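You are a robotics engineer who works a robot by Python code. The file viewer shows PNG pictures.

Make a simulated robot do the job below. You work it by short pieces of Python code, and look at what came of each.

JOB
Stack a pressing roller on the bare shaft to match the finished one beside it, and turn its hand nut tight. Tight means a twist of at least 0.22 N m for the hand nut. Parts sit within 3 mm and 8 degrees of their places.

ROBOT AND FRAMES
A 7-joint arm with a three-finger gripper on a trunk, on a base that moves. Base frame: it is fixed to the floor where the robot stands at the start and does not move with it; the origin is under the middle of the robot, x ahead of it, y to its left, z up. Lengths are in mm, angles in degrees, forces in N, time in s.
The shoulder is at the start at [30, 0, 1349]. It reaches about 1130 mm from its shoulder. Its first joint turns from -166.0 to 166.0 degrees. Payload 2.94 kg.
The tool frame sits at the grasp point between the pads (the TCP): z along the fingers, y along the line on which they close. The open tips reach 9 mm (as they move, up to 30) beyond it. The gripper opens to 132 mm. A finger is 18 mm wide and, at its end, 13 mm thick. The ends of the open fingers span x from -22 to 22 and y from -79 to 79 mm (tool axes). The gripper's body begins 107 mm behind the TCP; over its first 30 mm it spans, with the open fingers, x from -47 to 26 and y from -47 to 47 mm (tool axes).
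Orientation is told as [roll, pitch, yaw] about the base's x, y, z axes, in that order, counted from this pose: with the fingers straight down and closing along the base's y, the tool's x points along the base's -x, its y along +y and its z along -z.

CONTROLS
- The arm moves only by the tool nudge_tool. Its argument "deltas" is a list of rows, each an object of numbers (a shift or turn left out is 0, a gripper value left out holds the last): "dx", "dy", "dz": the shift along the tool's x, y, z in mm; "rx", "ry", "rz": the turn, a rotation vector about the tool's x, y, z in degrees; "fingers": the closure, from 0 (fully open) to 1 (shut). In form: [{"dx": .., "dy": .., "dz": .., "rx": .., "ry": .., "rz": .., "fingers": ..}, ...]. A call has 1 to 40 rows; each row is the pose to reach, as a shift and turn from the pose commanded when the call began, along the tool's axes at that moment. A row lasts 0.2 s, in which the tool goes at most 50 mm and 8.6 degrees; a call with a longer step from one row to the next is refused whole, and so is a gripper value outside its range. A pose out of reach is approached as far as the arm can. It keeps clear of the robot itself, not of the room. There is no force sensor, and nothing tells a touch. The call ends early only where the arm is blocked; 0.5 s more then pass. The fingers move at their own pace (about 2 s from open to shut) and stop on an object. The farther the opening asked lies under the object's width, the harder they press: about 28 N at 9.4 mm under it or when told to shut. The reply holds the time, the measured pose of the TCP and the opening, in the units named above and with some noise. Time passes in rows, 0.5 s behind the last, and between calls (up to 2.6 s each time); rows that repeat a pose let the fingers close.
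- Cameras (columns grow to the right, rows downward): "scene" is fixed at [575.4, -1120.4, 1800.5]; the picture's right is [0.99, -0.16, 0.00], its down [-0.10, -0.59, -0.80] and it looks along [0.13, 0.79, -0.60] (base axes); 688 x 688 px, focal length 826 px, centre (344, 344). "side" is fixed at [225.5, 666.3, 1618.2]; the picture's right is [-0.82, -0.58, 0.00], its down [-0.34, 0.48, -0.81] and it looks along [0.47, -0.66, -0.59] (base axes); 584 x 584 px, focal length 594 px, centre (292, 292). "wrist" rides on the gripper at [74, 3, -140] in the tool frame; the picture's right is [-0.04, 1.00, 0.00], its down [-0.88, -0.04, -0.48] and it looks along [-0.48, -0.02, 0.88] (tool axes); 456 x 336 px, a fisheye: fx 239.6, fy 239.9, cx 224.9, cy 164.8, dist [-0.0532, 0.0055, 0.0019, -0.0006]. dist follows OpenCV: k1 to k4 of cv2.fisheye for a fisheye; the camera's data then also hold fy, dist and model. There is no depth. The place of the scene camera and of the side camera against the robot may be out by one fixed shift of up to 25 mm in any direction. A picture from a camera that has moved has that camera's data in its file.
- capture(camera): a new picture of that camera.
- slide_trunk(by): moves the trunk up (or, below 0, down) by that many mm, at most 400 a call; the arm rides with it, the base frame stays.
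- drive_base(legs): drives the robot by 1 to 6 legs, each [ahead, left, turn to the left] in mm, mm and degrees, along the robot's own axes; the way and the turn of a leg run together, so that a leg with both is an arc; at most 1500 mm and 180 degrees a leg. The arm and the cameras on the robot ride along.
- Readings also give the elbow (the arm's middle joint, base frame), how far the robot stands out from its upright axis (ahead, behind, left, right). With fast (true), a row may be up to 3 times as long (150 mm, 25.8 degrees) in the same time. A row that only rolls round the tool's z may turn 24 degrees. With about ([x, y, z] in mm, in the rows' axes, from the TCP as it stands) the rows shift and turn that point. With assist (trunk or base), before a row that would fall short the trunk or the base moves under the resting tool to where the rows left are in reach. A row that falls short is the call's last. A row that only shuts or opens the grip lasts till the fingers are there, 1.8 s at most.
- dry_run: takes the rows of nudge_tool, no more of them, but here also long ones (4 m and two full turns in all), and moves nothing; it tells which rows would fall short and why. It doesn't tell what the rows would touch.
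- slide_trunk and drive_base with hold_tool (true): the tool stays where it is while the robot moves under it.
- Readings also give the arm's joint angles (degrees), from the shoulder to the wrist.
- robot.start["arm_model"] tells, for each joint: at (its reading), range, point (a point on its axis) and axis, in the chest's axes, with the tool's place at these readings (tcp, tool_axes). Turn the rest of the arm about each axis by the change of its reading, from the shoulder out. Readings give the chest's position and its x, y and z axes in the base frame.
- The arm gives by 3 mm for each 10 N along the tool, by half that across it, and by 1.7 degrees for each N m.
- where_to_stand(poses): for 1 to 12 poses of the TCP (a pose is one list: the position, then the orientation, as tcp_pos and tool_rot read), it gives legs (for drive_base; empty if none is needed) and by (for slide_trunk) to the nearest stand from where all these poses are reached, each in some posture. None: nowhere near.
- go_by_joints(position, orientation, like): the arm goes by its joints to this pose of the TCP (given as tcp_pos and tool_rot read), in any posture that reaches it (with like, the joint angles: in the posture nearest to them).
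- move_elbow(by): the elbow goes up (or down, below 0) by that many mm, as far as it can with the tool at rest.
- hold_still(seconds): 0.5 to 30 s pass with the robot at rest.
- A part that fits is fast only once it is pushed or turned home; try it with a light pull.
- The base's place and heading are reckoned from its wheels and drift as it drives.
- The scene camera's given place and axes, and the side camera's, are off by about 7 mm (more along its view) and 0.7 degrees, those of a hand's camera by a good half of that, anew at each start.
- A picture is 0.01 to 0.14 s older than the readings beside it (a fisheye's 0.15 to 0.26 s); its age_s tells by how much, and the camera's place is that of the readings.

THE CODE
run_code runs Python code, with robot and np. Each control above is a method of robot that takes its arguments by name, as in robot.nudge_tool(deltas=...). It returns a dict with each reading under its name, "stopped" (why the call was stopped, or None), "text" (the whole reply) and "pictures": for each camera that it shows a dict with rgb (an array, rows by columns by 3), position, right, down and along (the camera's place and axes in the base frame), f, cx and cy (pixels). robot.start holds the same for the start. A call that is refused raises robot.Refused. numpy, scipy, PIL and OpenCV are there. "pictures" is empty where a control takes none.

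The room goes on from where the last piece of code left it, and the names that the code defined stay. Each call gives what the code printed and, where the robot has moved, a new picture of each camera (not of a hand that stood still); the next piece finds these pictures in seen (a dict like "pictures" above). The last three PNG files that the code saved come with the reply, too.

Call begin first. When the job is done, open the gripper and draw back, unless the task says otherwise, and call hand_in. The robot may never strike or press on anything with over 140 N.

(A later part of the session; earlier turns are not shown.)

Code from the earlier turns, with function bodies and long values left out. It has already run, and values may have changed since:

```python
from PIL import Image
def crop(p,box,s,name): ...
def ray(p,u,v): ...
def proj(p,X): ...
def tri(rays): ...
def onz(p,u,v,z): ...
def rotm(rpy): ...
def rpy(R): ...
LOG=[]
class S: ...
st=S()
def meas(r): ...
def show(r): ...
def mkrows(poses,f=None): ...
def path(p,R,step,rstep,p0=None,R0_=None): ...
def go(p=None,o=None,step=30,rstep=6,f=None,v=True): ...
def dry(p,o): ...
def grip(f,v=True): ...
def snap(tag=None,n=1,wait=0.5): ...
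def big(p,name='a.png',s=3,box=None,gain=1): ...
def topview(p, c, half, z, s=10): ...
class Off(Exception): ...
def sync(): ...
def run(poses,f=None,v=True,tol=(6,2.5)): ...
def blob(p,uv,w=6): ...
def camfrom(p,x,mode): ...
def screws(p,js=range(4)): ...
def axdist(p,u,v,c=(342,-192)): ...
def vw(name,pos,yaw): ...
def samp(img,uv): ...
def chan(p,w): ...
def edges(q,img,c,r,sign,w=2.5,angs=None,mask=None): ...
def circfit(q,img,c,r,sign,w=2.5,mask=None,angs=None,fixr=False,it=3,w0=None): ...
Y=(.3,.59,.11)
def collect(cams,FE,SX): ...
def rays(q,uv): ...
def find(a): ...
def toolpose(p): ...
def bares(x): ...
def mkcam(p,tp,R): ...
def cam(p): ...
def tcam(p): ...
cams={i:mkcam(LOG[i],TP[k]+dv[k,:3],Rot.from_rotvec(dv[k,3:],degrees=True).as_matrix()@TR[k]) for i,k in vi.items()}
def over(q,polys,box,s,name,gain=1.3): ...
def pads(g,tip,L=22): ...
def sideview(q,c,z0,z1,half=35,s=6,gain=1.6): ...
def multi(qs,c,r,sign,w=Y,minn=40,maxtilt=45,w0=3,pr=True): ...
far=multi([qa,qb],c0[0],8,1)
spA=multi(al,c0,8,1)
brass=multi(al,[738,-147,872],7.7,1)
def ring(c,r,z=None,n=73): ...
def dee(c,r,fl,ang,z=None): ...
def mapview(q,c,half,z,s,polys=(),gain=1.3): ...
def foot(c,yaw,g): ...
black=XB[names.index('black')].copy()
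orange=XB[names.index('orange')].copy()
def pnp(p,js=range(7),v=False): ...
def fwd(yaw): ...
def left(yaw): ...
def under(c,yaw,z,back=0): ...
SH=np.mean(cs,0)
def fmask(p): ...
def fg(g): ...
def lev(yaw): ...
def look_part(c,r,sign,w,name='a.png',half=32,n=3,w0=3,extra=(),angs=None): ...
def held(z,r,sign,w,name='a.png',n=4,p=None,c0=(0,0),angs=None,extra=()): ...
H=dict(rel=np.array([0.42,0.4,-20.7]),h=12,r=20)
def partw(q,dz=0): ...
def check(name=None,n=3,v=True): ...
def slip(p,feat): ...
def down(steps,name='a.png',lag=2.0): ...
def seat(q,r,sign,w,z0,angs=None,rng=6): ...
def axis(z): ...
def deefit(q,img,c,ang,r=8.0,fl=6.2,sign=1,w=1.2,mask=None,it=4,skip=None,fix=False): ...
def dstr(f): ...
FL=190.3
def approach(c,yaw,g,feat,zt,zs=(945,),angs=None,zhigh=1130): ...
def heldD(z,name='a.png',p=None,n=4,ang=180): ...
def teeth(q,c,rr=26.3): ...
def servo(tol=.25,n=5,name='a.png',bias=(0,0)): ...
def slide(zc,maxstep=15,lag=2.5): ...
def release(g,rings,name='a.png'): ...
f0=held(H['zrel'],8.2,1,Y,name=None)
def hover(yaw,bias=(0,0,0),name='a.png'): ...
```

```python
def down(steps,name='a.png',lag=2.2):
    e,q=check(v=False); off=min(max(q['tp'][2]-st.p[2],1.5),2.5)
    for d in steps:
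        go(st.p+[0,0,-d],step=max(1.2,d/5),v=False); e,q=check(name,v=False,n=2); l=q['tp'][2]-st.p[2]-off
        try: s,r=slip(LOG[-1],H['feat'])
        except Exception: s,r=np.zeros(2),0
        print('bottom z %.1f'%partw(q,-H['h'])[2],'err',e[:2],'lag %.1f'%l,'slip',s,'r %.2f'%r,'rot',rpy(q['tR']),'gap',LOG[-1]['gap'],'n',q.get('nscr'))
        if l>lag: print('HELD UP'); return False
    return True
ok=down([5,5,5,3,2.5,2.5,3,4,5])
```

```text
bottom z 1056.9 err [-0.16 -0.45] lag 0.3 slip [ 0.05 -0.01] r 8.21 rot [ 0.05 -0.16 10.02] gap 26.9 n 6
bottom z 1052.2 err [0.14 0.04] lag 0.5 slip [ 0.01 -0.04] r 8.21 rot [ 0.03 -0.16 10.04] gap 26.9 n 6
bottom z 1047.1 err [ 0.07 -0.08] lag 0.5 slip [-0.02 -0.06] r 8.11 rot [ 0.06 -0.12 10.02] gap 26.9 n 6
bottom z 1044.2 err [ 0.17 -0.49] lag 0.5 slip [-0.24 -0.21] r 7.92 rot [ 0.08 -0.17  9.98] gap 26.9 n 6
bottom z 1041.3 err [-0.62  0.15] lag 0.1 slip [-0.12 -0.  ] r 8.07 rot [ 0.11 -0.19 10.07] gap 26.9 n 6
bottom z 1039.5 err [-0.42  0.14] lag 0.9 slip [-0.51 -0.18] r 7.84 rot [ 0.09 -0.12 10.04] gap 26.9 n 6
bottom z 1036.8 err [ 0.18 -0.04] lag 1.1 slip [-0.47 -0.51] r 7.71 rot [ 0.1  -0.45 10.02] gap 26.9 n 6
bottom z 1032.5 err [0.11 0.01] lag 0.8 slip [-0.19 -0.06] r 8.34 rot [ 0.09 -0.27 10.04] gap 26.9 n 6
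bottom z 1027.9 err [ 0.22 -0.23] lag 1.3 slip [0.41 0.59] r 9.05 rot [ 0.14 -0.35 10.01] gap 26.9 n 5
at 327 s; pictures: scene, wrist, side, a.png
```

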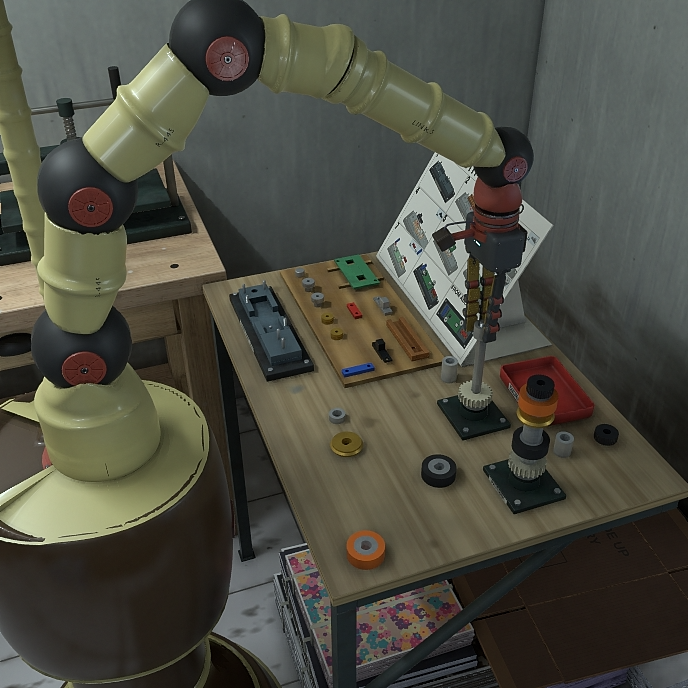

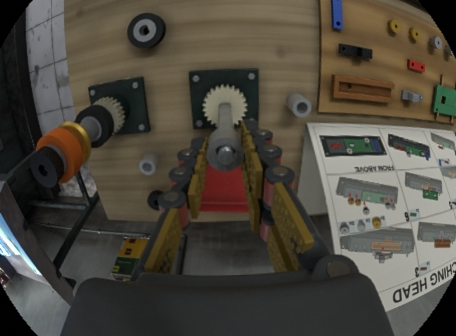

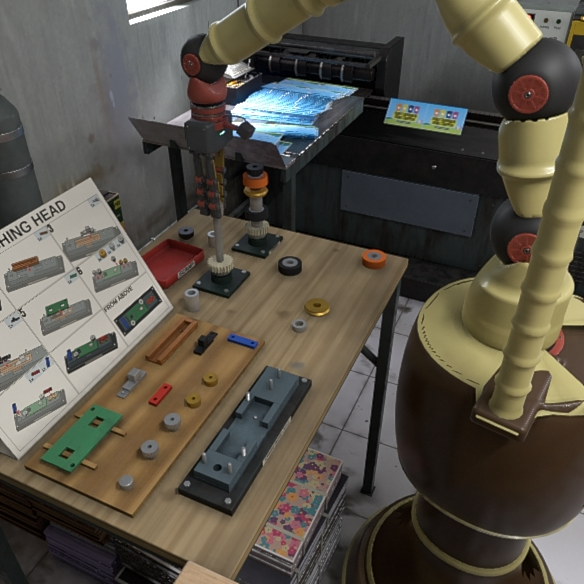

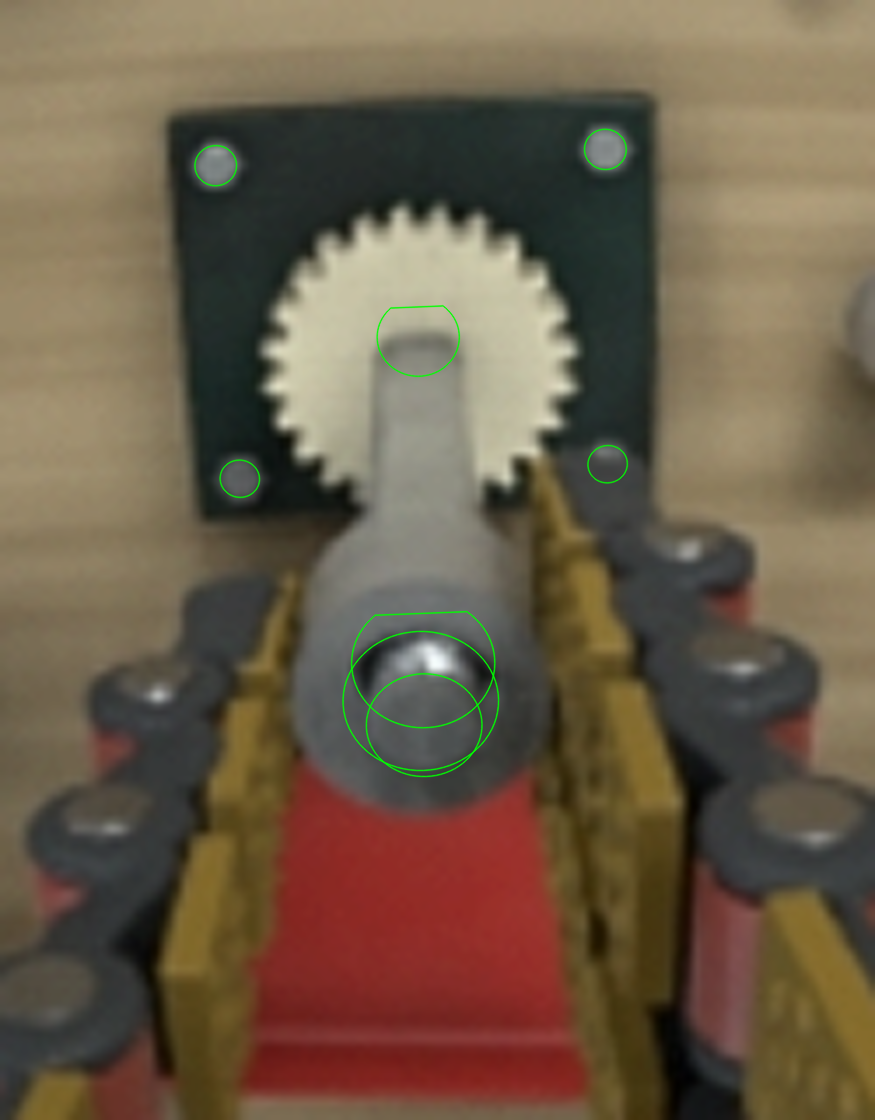

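```python
go(st.p+[-.2,0,0],v=False)
if slide(955.5,12):
    q=release(46,[(14,938),(14,916.5)],'b.png')
    go(st.p*[1,1,0]+[0,0,1130],step=15)
    approach(black,-58,70,(17,-1,Y),892.5,(955,920))
```

```text
bottom z 1015.9 err [ 0.23 -0.3 ] lag -0.0 gap 26.9
bottom z 1003.7 err [0.22 0.45] lag -0.2 gap 26.9
bottom z 990.7 err [ 0.24 -0.04] lag -1.3 gap 26.9
bottom z 979.1 err [0.33 0.14] lag -0.8 gap 26.9
bottom z 967.2 err [ 0.31 -0.02] lag -0.8 gap 26.9
bottom z 954.7 err [-0.03 -0.05] lag -1.3 gap 26.9
bottom z 943.5 err [0.25 0.18] lag -0.5 gap 26.9
bottom z 931.1 err [ 0.11 -0.05] lag -0.9 gap 26.9
bottom z 924.4 err [0.3 0.3] lag -0.3 gap 26.9
t 346.8 tcp [962.2, -111.5, 1133.4] rot [0.1, -0.2, 10.0] gap 45.8 q [-7.5, 10.4, 21.9, 81.5, 0.1, 65.7, -2.6] stopped None | cmd [ 963.46 -110.85 1130.  ] [ 0.  0. 10.]
part [ 869.64 -235.62  879.75] r 17.14 n 72 mad 0.13 tool [ 869.75 -235.27  956.77] [  0.25   0.05 -57.85] rel fwd/left/up [  0.24  -0.28 -77.02] gap 70.2
part [ 869.92 -235.33  879.75] r 17.08 n 72 mad 0.10 tool [ 870.49 -235.14  921.06] [  0.3    0.05 -57.86] rel fwd/left/up [ -0.14  -0.59 -41.31] gap 70.2
part [ 869.67 -235.86  879.75] r 17.09 n 72 mad 0.09 tool [ 869.07 -235.85  893.04] [  0.23   0.09 -57.91] rel fwd/left/up [  0.32   0.51 -13.29] gap 70.2
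t 357.1 tcp [868.4, -236.0, 892.8] rot [0.3, 0.0, -57.9] gap 70.2 q [5.5, 9.4, 39.0, 98.0, 0.6, 33.2, 51.9] stopped None | cmd [ 868.75 -236.37  891.44] [  0.   0. -58.]
at 357 s; pictures: scene, wrist, side, b.png, a.png
```

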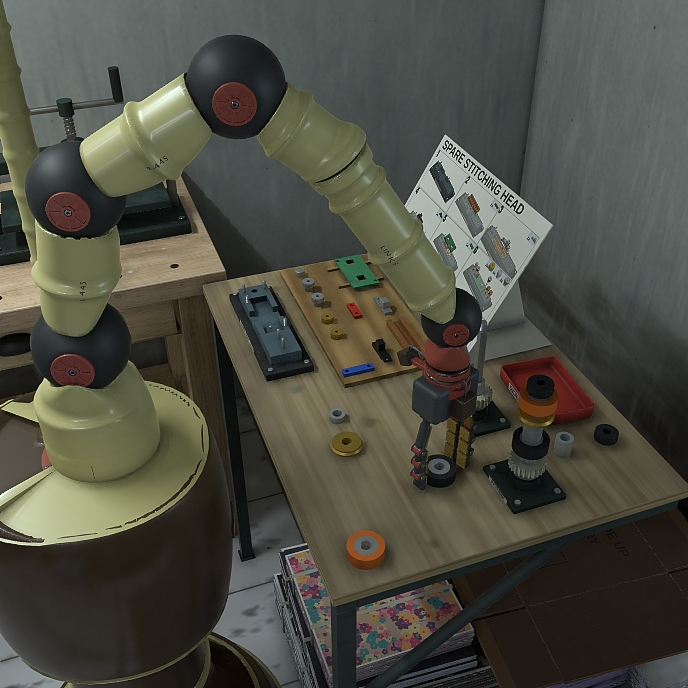

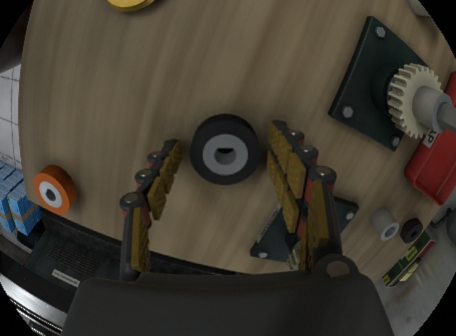

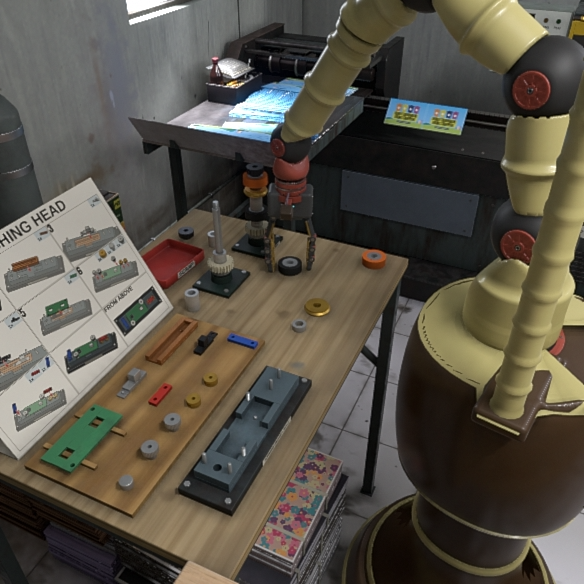

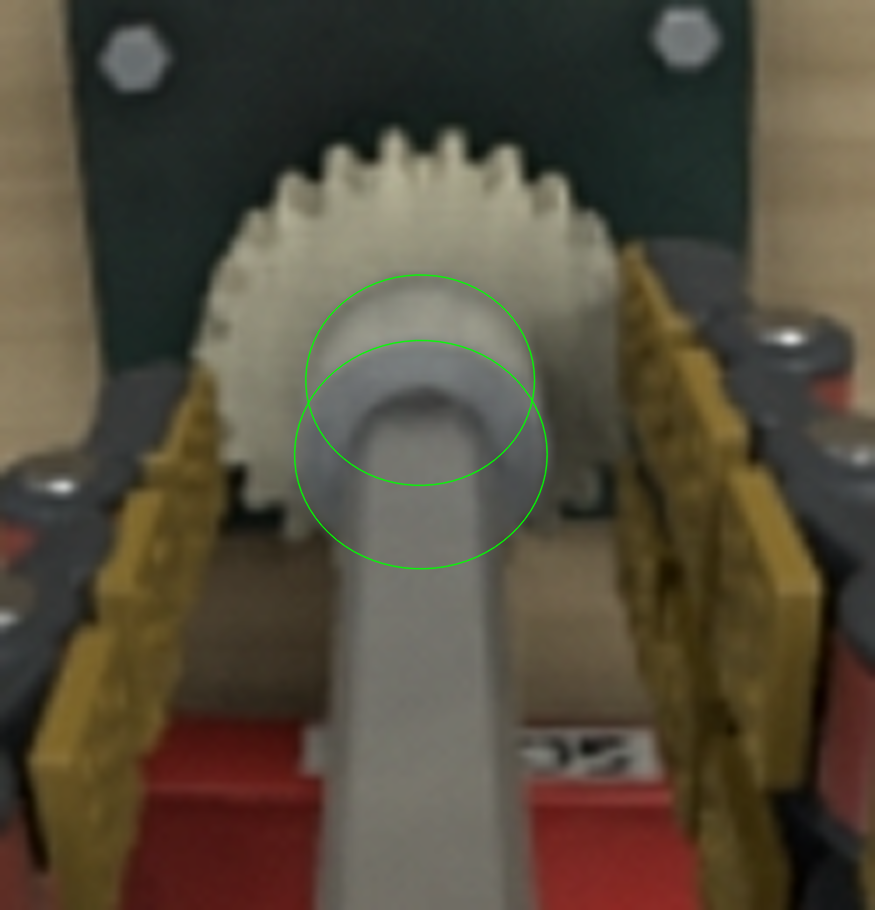

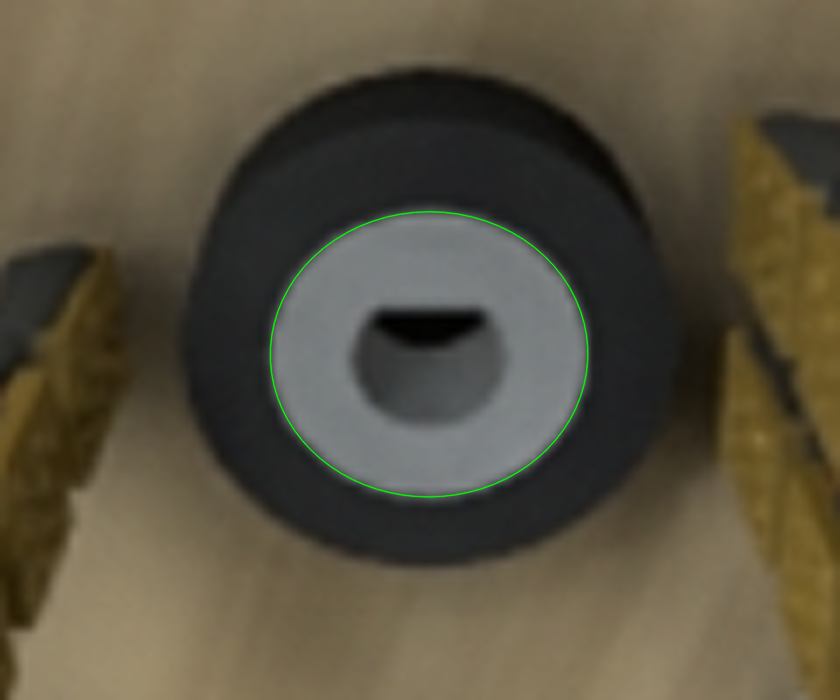

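```python
heldD(H['zrel'],None,LOG[-1])
grip(fg(43)); f0=held(H['zrel'],17,-1,Y,name=None); d0=heldD(H['zrel'],None,LOG[-1])
go(st.p+[0,0,30],step=8); f=held(H['zrel'],17,-1,Y,name=None); d1=heldD(H['zrel'],'b.png',LOG[-1])
assert 50<LOG[-1]['gap']<56
H.update(rel=f['c'].copy(),h=20,feat=(17,-1,Y))
go(st.p*[1,1,0]+[0,0,1135],step=20,v=False); go([870,-150,1135],[0,0,10],step=25,rstep=8,v=False); f=held(H['zrel'],17,-1,Y,name=None); d2=heldD(H['zrel'],None,LOG[-1])
```

```text
heldD c [  0.35   0.47 -13.29] r 8.20 fl 5.98 ang 177.9 mad 0.04 n 64 gap 70.2
t 358.0 tcp [870.0, -235.9, 892.0] rot [0.2, 0.0, -57.9] gap 52.8 q [5.4, 9.5, 39.0, 97.9, 0.5, 33.2, 52.1] stopped None | cmd [ 868.75 -236.37  891.44] [  0.   0. -58.]
held [  1.22   0.57 -13.29] r 17.18 n 72 mad 0.08 gap 52.8
heldD c [  1.36   0.6  -13.29] r 8.18 fl 6.33 ang 178.0 mad 0.05 n 66 gap 52.8
t 359.7 tcp [868.5, -235.8, 922.4] rot [0.2, 0.0, -57.9] gap 52.8 q [5.5, 7.1, 37.4, 98.7, 0.5, 36.5, 52.0] stopped None | cmd [ 868.75 -236.37  921.44] [  0.   0. -58.]
held [  1.22   0.57 -13.29] r 17.18 n 72 mad 0.07 gap 52.8
heldD c [  1.35   0.54 -13.29] r 8.18 fl 6.67 ang 178.1 mad 0.07 n 68 gap 52.8
held [  1.18   0.58 -13.29] r 17.19 n 72 mad 0.09 gap 52.8
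heldD c [  1.33   0.59 -13.29] r 8.20 fl 7.55 ang 205.4 mad 0.09 n 66 gap 52.8
at 366 s; pictures: scene, wrist, side, b.png
```

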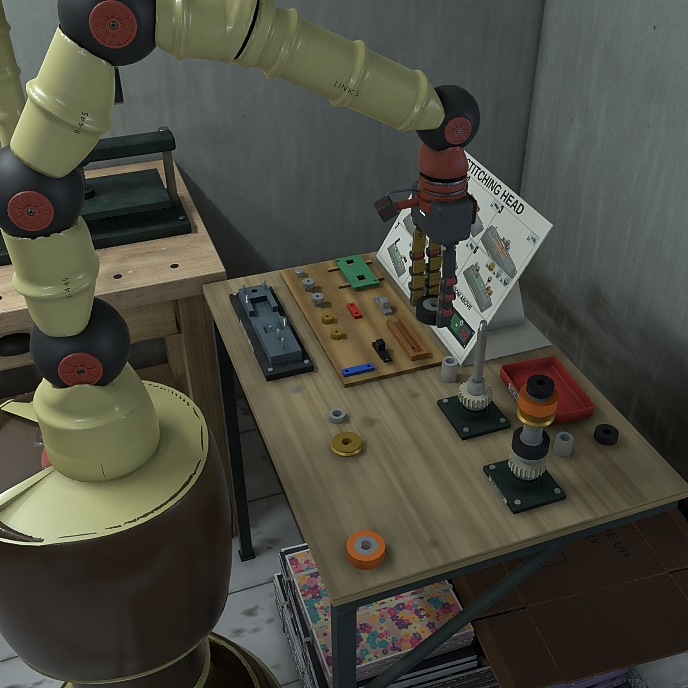

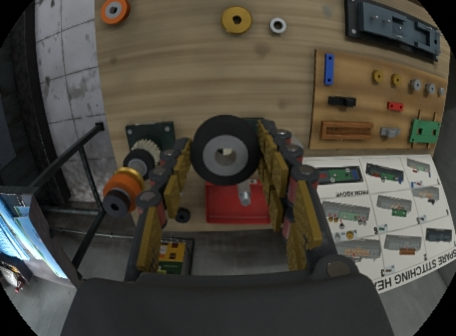

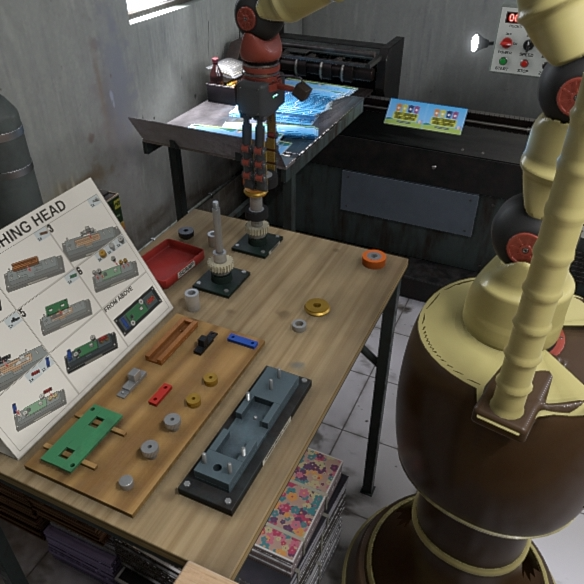

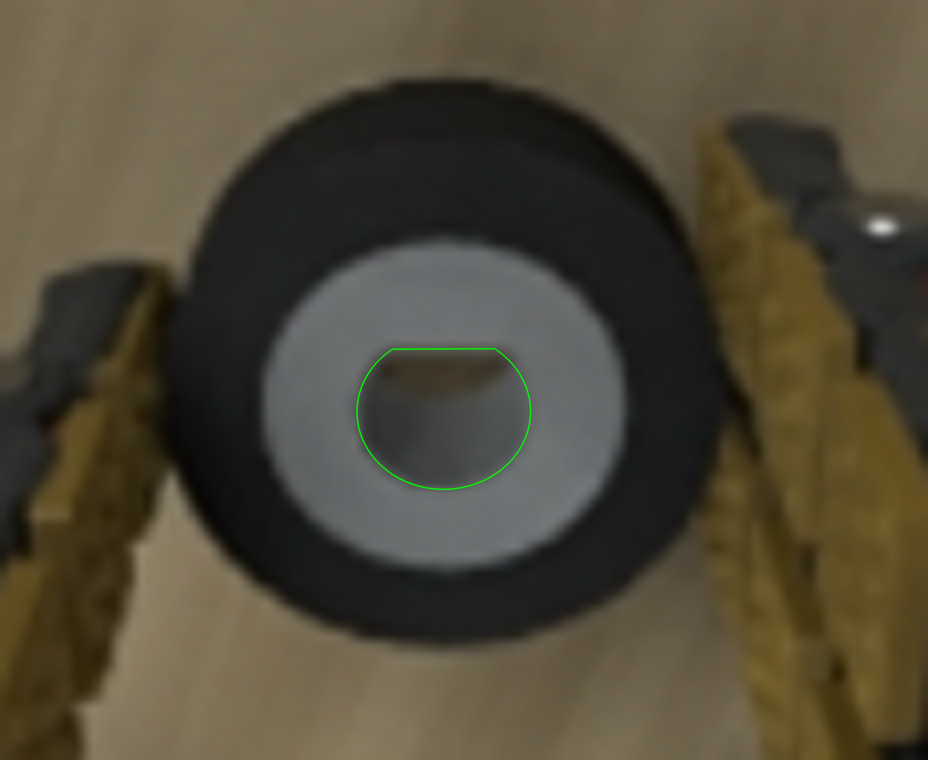

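```python
def angstats(c,a,upto=None,maxd=340,maxt=30):
    out=[]
    for i,p in enumerate(LOG[:upto]):
        if p['tag'] in('small',): continue
        q=cams.get(i) or cam(p); d=np.linalg.norm(c-q['position']); tilt=np.degrees(np.arccos((q['position'][2]-c[2])/d)); uv=proj(q,c)
        if d>maxd or tilt>maxt or not(14<uv[0]<440 and 14<uv[1]<260) or not fmask(p)[int(uv[1]),int(uv[0])]: continue
        try: f=deefit(q,chan(q,Y),c,a)
        except Exception: continue
        if f['mad']<.13 and 5.6<f['fl']<6.7 and 7.6<f['r']<8.5: out.append((i,round(d),round(float(tilt)),round(float(f['ang']),1)))
    print(out); print('median',np.median([o[3] for o in out]),'mean',np.mean([o[3] for o in out]))
angstats(black,122,len(LOG)-3); angstats(brass,299.4); angstats(orange,165.6)
```

```text
[(26, 306, 29, 118.7), (30, 307, 29, 119.8), (37, 209, 2, 122.8), (69, 332, 20, 121.4), (70, 318, 21, 120.4), (71, 303, 22, 119.8), (72, 290, 23, 118.6), (73, 276, 25, 119.8), (74, 265, 26, 118.6), (75, 259, 26, 118.4), (76, 255, 27, 119.1), (77, 255, 27, 120.0), (101, 335, 20, 121.2), (102, 322, 21, 118.6), (103, 308, 22, 118.8), (104, 293, 23, 119.0), (105, 279, 24, 118.0), (106, 267, 25, 118.5), (107, 254, 26, 117.9), (108, 254, 26, 118.3), (127, 337, 20, 121.2), (128, 327, 21, 120.3), (129, 314, 21, 119.1), (130, 303, 22, 119.1), (131, 293, 23, 120.7), (132, 280, 24, 118.8), (133, 271, 25, 118.5), (134, 259, 26, 120.5), (135, 255, 27, 118.3), (136, 254, 27, 120.0), (137, 239, 19, 120.0), (138, 206, 23, 120.0), (139, 180, 26, 119.9)]
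median 119.1 mean 119.51818181818182
[(26, 295, 20, 299.0), (27, 295, 20, 300.3), (28, 295, 20, 298.4), (29, 296, 20, 300.7), (30, 295, 20, 299.4), (31, 297, 20, 299.0), (32, 297, 20, 299.5), (34, 212, 3, 299.4), (35, 244, 24, 299.4), (36, 245, 30, 301.4)]
median 299.4 mean 299.65
[(26, 295, 24, 162.9), (27, 295, 24, 163.7), (28, 295, 24, 163.4), (29, 296, 24, 163.3), (30, 296, 24, 164.3), (31, 296, 24, 163.5), (32, 296, 24, 164.6), (33, 210, 1, 165.6)]
median 163.6 mean 163.91250000000002
at 366 s; pictures: none, as the robot has not moved
```

```python
H.update(rel=np.array([0.77,0.57,-12.45]))
e,q=hover(11.8,fwd(FL)*.5)
ok=down([4,4,4,3])
if ok:
    go(st.p-fwd(FL)*.4,v=False); ok=down([2.5,2.5,2.5,2.5,3,4,5])
```

```text
bottom at [ 963.06 -111.7  1061.77] err [-0.25 -1.12] nscr 7 tool [ 962.26 -112.45 1094.22] [ 0.01 -0.28 11.51] cmd [ 962.18 -111.39 1092.45] gap 52.8
bottom z 1058.1 err [-0.55  0.11] lag 0.2 slip [-0.02  0.03] r 17.11 rot [-0.02 -0.29 11.52] gap 52.8 n 7
bottom z 1053.9 err [-0.88  0.23] lag 0.1 slip [-0.04  0.03] r 17.11 rot [-0.06 -0.27 11.52] gap 52.8 n 7
bottom z 1050.1 err [-0.6  -0.32] lag 0.3 slip [-0.02  0.02] r 17.11 rot [-0.01 -0.25 11.56] gap 52.8 n 7
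bottom z 1046.9 err [-0.62 -0.68] lag 0.0 slip [-0.01  0.02] r 17.10 rot [-0.03 -0.25 11.57] gap 52.8 n 7
bottom z 1044.3 err [-0.27  0.33] lag -0.2 slip [-0.02  0.04] r 17.10 rot [-0.03 -0.24 11.57] gap 52.8 n 7
bottom z 1042.0 err [-0.16 -0.48] lag 0.0 slip [-0.03  0.01] r 17.10 rot [-0.03 -0.24 11.54] gap 52.8 n 7
bottom z 1039.7 err [-0.33  0.06] lag 0.2 slip [-0.02  0.03] r 17.11 rot [-0.08 -0.28 11.55] gap 52.8 n 7
bottom z 1037.3 err [-0.16  0.09] lag 0.3 slip [-0.05  0.02] r 17.11 rot [ 0.   -0.26 11.55] gap 52.8 n 7
bottom z 1034.2 err [-0.14  0.04] lag 0.2 slip [-0.04  0.04] r 17.12 rot [-0.05 -0.32 11.51] gap 52.8 n 7
bottom z 1031.1 err [-0.13  0.03] lag 1.1 slip [-0.04  0.03] r 17.10 rot [-0.05 -0.28 11.55] gap 52.8 n 7
bottom z 1024.9 err [0.02 0.17] lag -0.0 slip [-0.02  0.03] r 17.11 rot [ 0.05 -0.28 11.54] gap 52.8 n 7
at 389 s; pictures: scene, wrist, side, a.png
```

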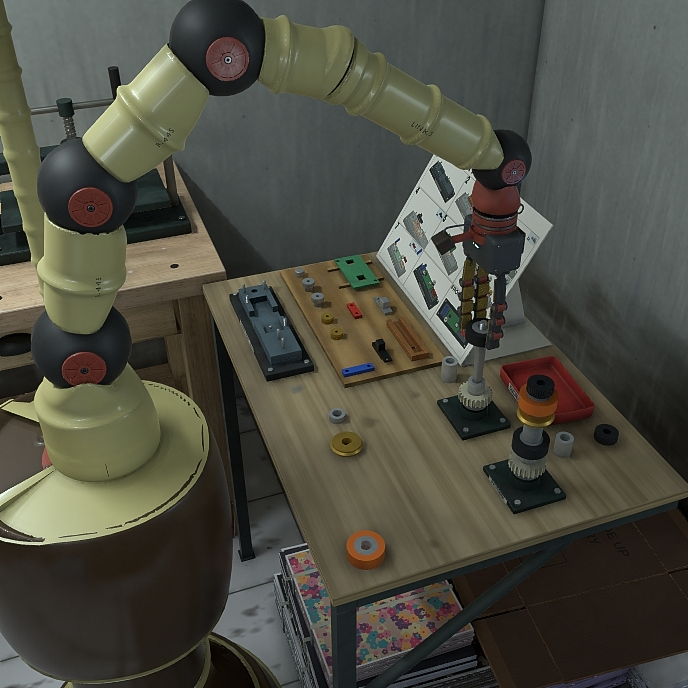

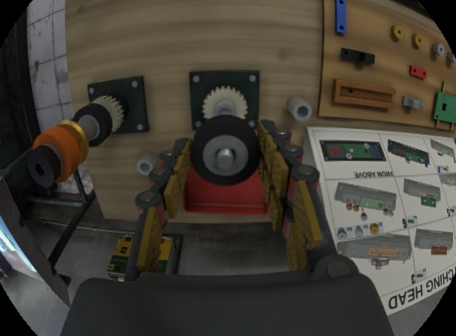

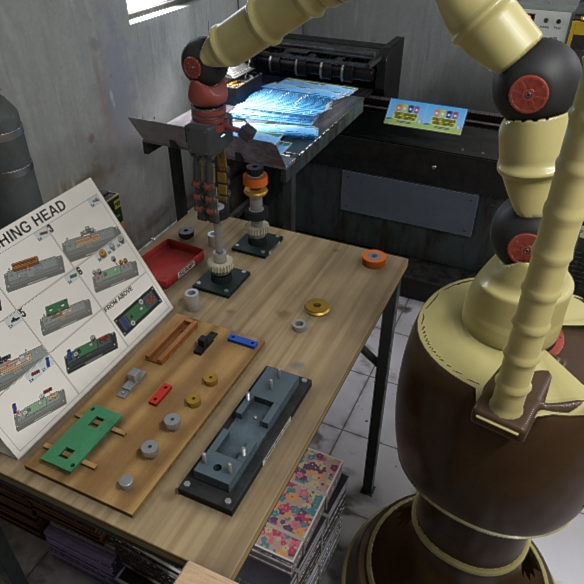

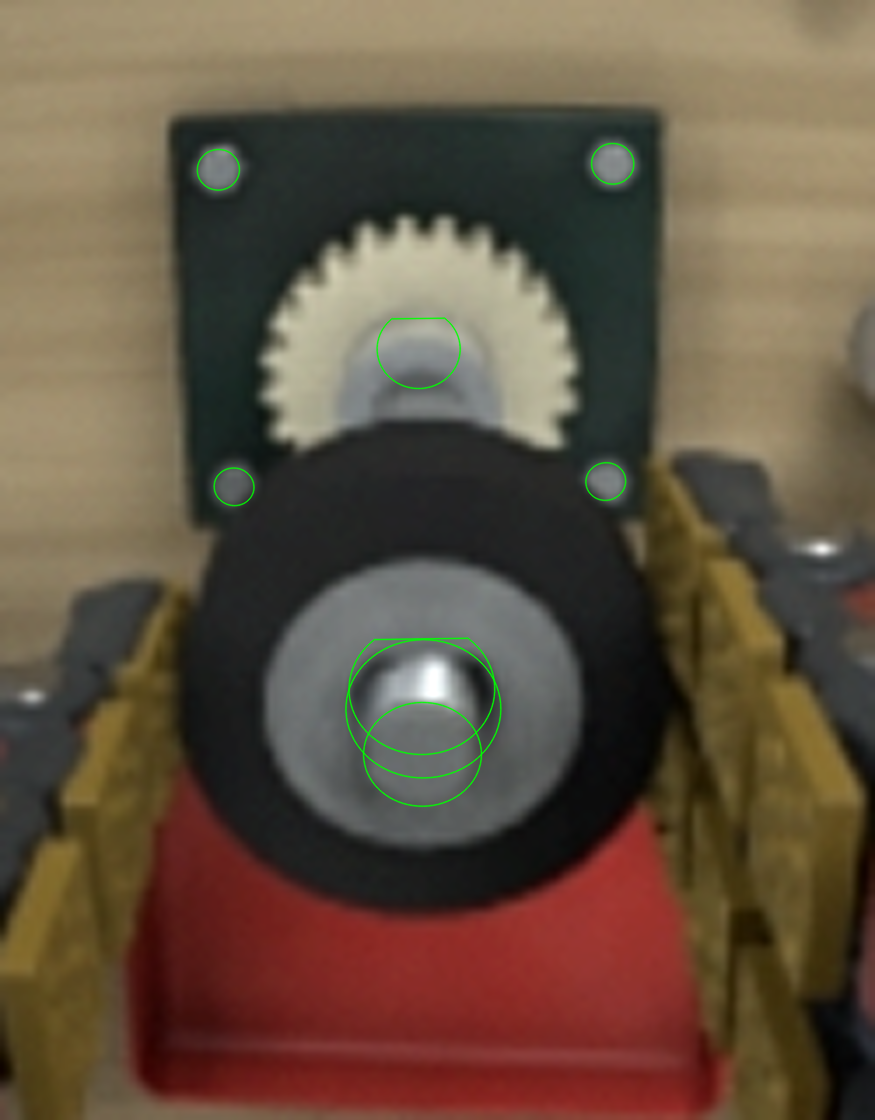

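```python
if slide(969,14):
    q=release(70,[(17,958),(27,958)],'b.png'); seat(q,17.08,-1,Y,958,angs=np.arange(50,330,4))
    go(st.p*[1,1,0]+[0,0,1130],step=15)
q=pnp(LOG[-1]); 
Image.fromarray(np.hstack([mapview(cams[14],spA,80,868,4,foot(spA,45,44)+[ring(spA,14)]),mapview(cams[13],spA,80,868,4,foot(spA,45,44))])).save('a.png')
```

```text
bottom z 1011.0 err [0.07 0.19] lag 0.2 gap 52.8
bottom z 997.7 err [ 0.25 -0.01] lag 0.9 gap 52.8
bottom z 983.4 err [-0.24  0.2 ] lag 0.6 gap 52.8
bottom z 969.0 err [-0.38 -0.3 ] lag 0.2 gap 52.8
bottom z 955.6 err [ 0.11 -0.17] lag 0.7 gap 52.8
bottom z 941.3 err [-0.24 -0.1 ] lag 0.5 gap 52.8
bottom z 938.5 err [-0.38  0.05] lag 0.1 gap 52.8
top z 958.1 side off [-0.02  0.12] n 70 mad 0.10
t 405.6 tcp [961.3, -112.9, 1131.5] rot [0.0, -0.2, 11.5] gap 69.8 q [-7.5, 10.3, 21.9, 81.9, 0.1, 65.4, -4.1] stopped None | cmd [ 962.58 -111.32 1130.  ] [ 0.   0.  11.8]
at 406 s; pictures: scene, wrist, side, b.png, a.png
```

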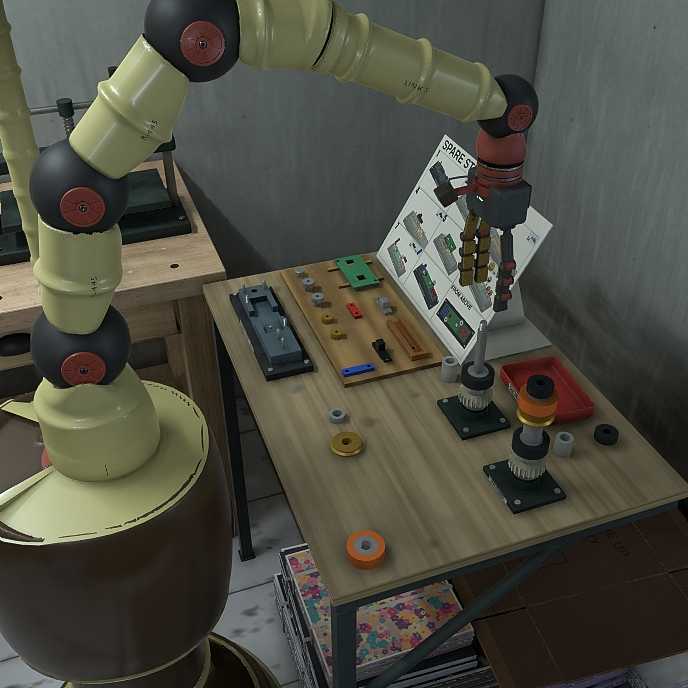

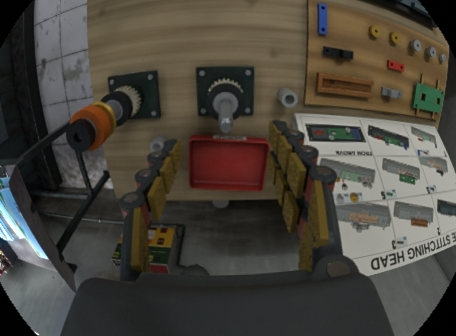

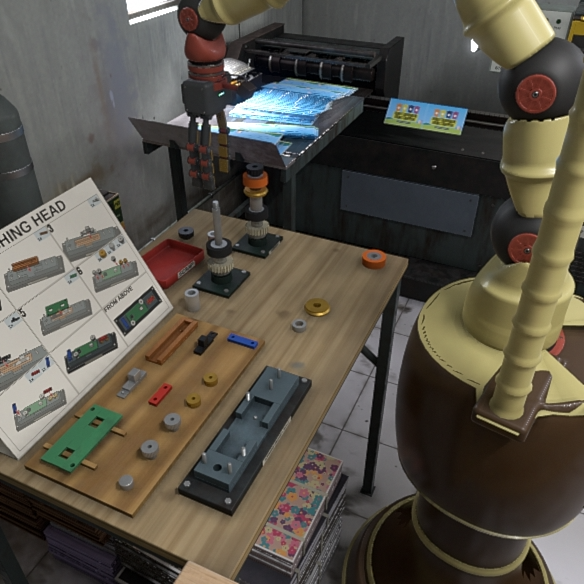

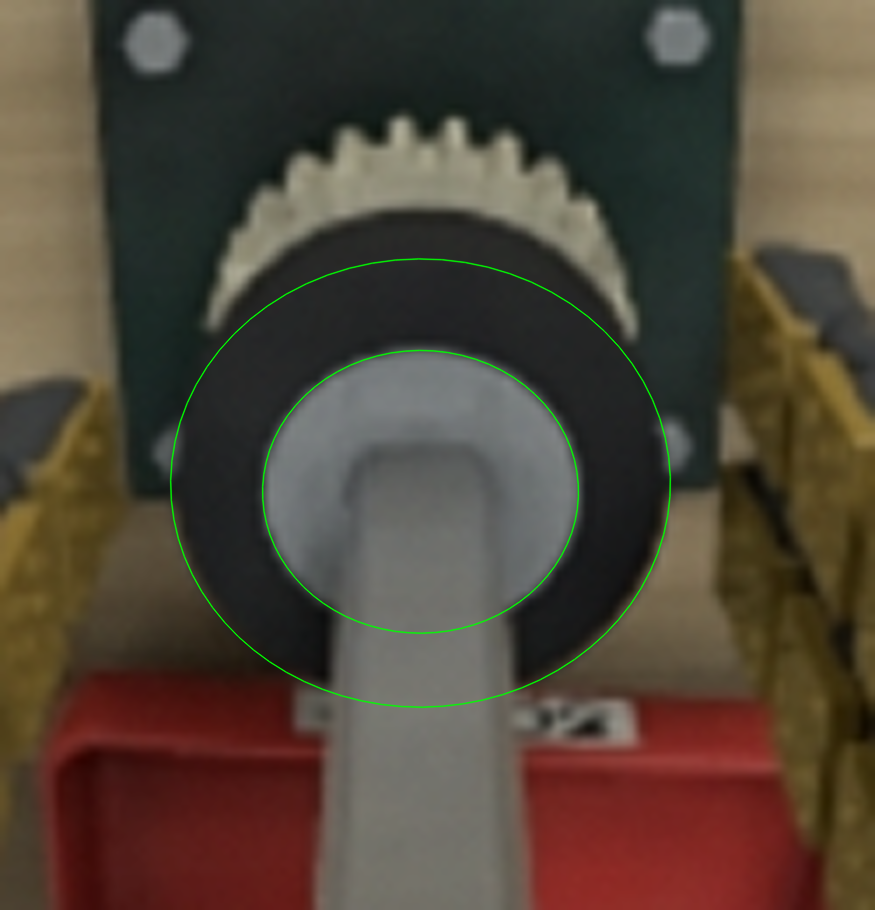

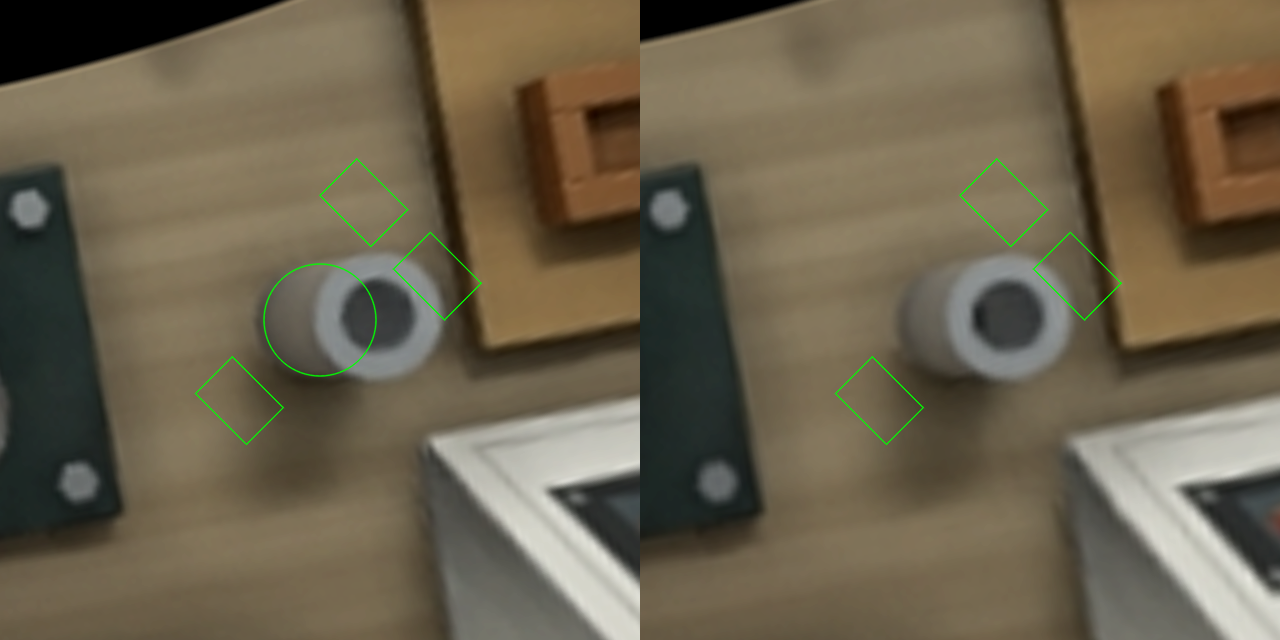

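```python
approach(spA,45,44,(8.1,1,Y),906,(975,940))
```

```text
part [949.47  -3.73 900.76] r 8.05 n 67 mad 0.21 tool [948.87  -3.95 977.68] [ 0.03 -0.21 44.96] rel fwd/left/up [  0.58  -0.27 -76.93] gap 44.0
part [949.39  -5.58 900.76] r 8.06 n 72 mad 0.13 tool [950.47  -4.85 941.78] [ 0.04 -0.21 44.93] rel fwd/left/up [ -1.28   0.25 -41.03] gap 44.0
part [947.97  -4.49 900.76] r 8.13 n 69 mad 0.09 tool [948.29  -5.25 905.73] [ 0.09 -0.28 44.94] rel fwd/left/up [ 0.31  0.77 -4.97] gap 44.0
t 413.7 tcp [949.8, -5.9, 905.5] rot [0.1, -0.2, 44.9] gap 44.0 q [-17.6, 21.7, 32.3, 83.0, 0.3, 42.4, -27.6] stopped None | cmd [948.77  -5.57 904.22] [ 0.  0. 45.]
at 414 s; pictures: scene, wrist, side, a.png
```

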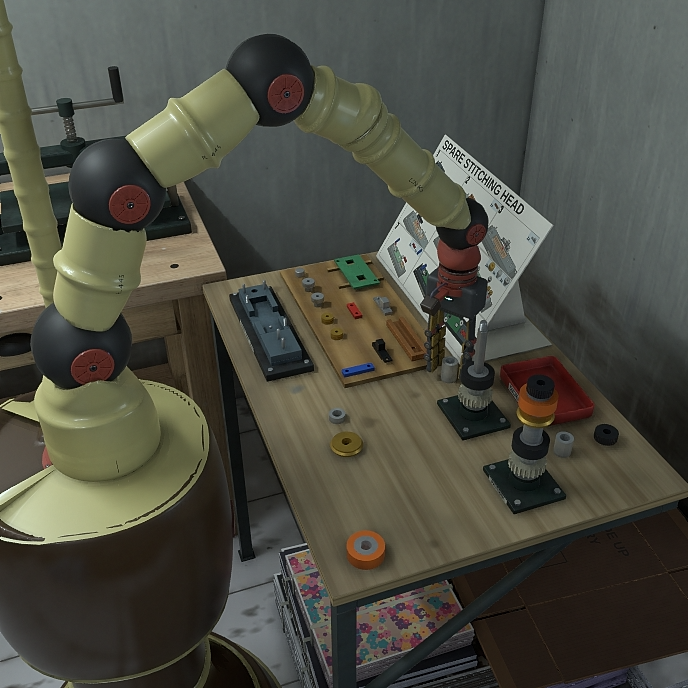

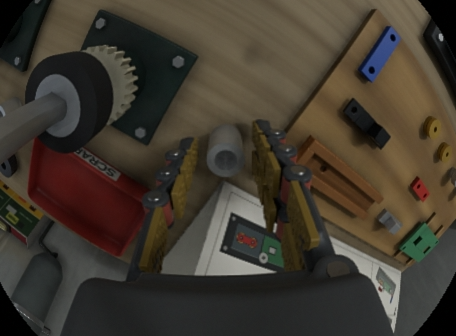

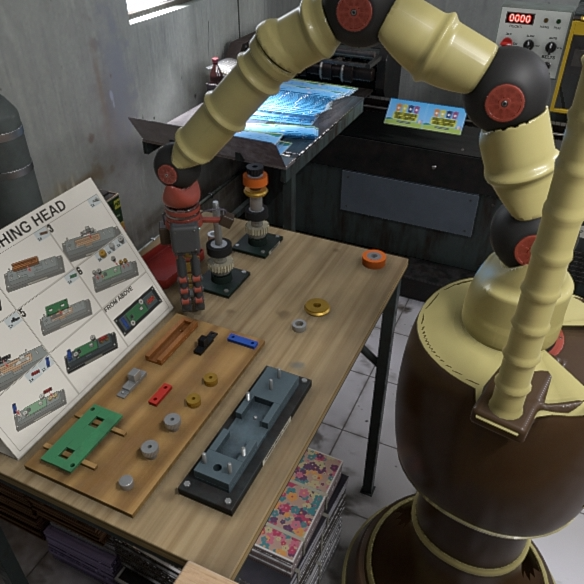

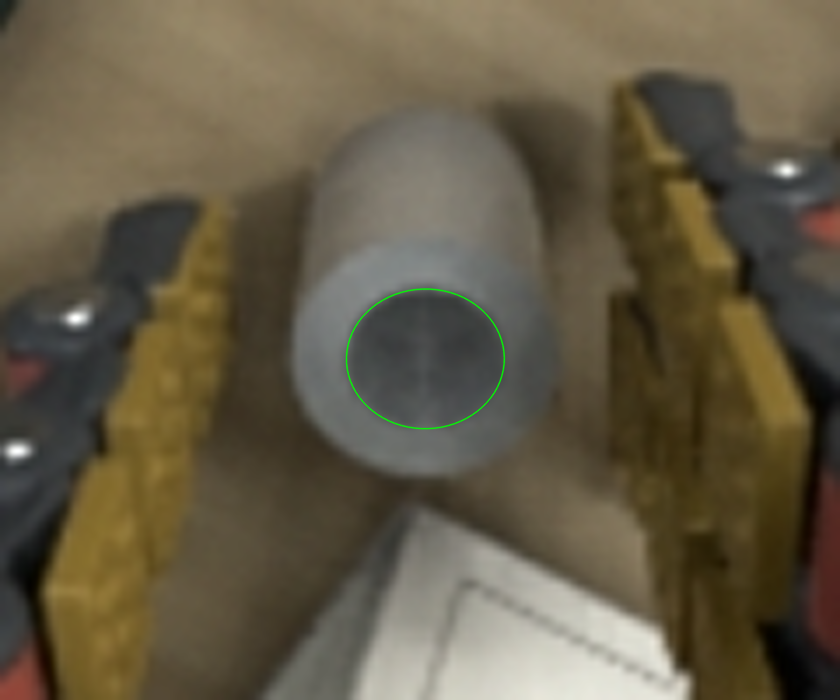

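```python
grip(fg(17)); f0=held(H['zrel'],8.2,1,Y,name=None); print(toolpose(LOG[-1])[0])
go(st.p+[0,0,30],step=8); f=held(H['zrel'],8.2,1,Y,name='b.png')
assert 24<LOG[-1]['gap']<29
H.update(rel=f0['c'].copy(),h=41,feat=(8.2,1,Y))
go(st.p*[1,1,0]+[0,0,1145],step=20,v=False); go(st.p,[0,0,10],v=False); f=held(H['zrel'],8.2,1,Y,name=None)
e,q=hover(10)
```

```text
t 414.9 tcp [949.7, -5.8, 905.6] rot [0.1, -0.1, 44.9] gap 27.1 q [-17.6, 21.7, 32.3, 83.0, 0.2, 42.5, -27.5] stopped None | cmd [948.77  -5.57 904.22] [ 0.  0. 45.]
held [ 0.22  0.59 -4.97] r 8.16 n 67 mad 0.08 gap 27.1
[948.17  -5.13 905.82]
t 416.7 tcp [948.9, -5.5, 936.5] rot [0.1, -0.1, 44.9] gap 27.1 q [-17.7, 19.7, 31.1, 83.4, 0.2, 45.3, -27.5] stopped None | cmd [948.77  -5.57 934.22] [ 0.  0. 45.]
held [ 0.23  0.61 -4.97] r 8.14 n 67 mad 0.10 gap 27.1
held [ 0.25  0.62 -4.97] r 8.16 n 68 mad 0.10 gap 27.1
bottom at [ 963.47 -110.18 1062.45] err [0.15 0.41] nscr 6 tool [ 963.39 -110.93 1108.42] [0.17 0.03 9.89] cmd [ 963.2  -111.21 1105.97] gap 27.1
at 425 s; pictures: scene, wrist, side, b.png, a.png
```

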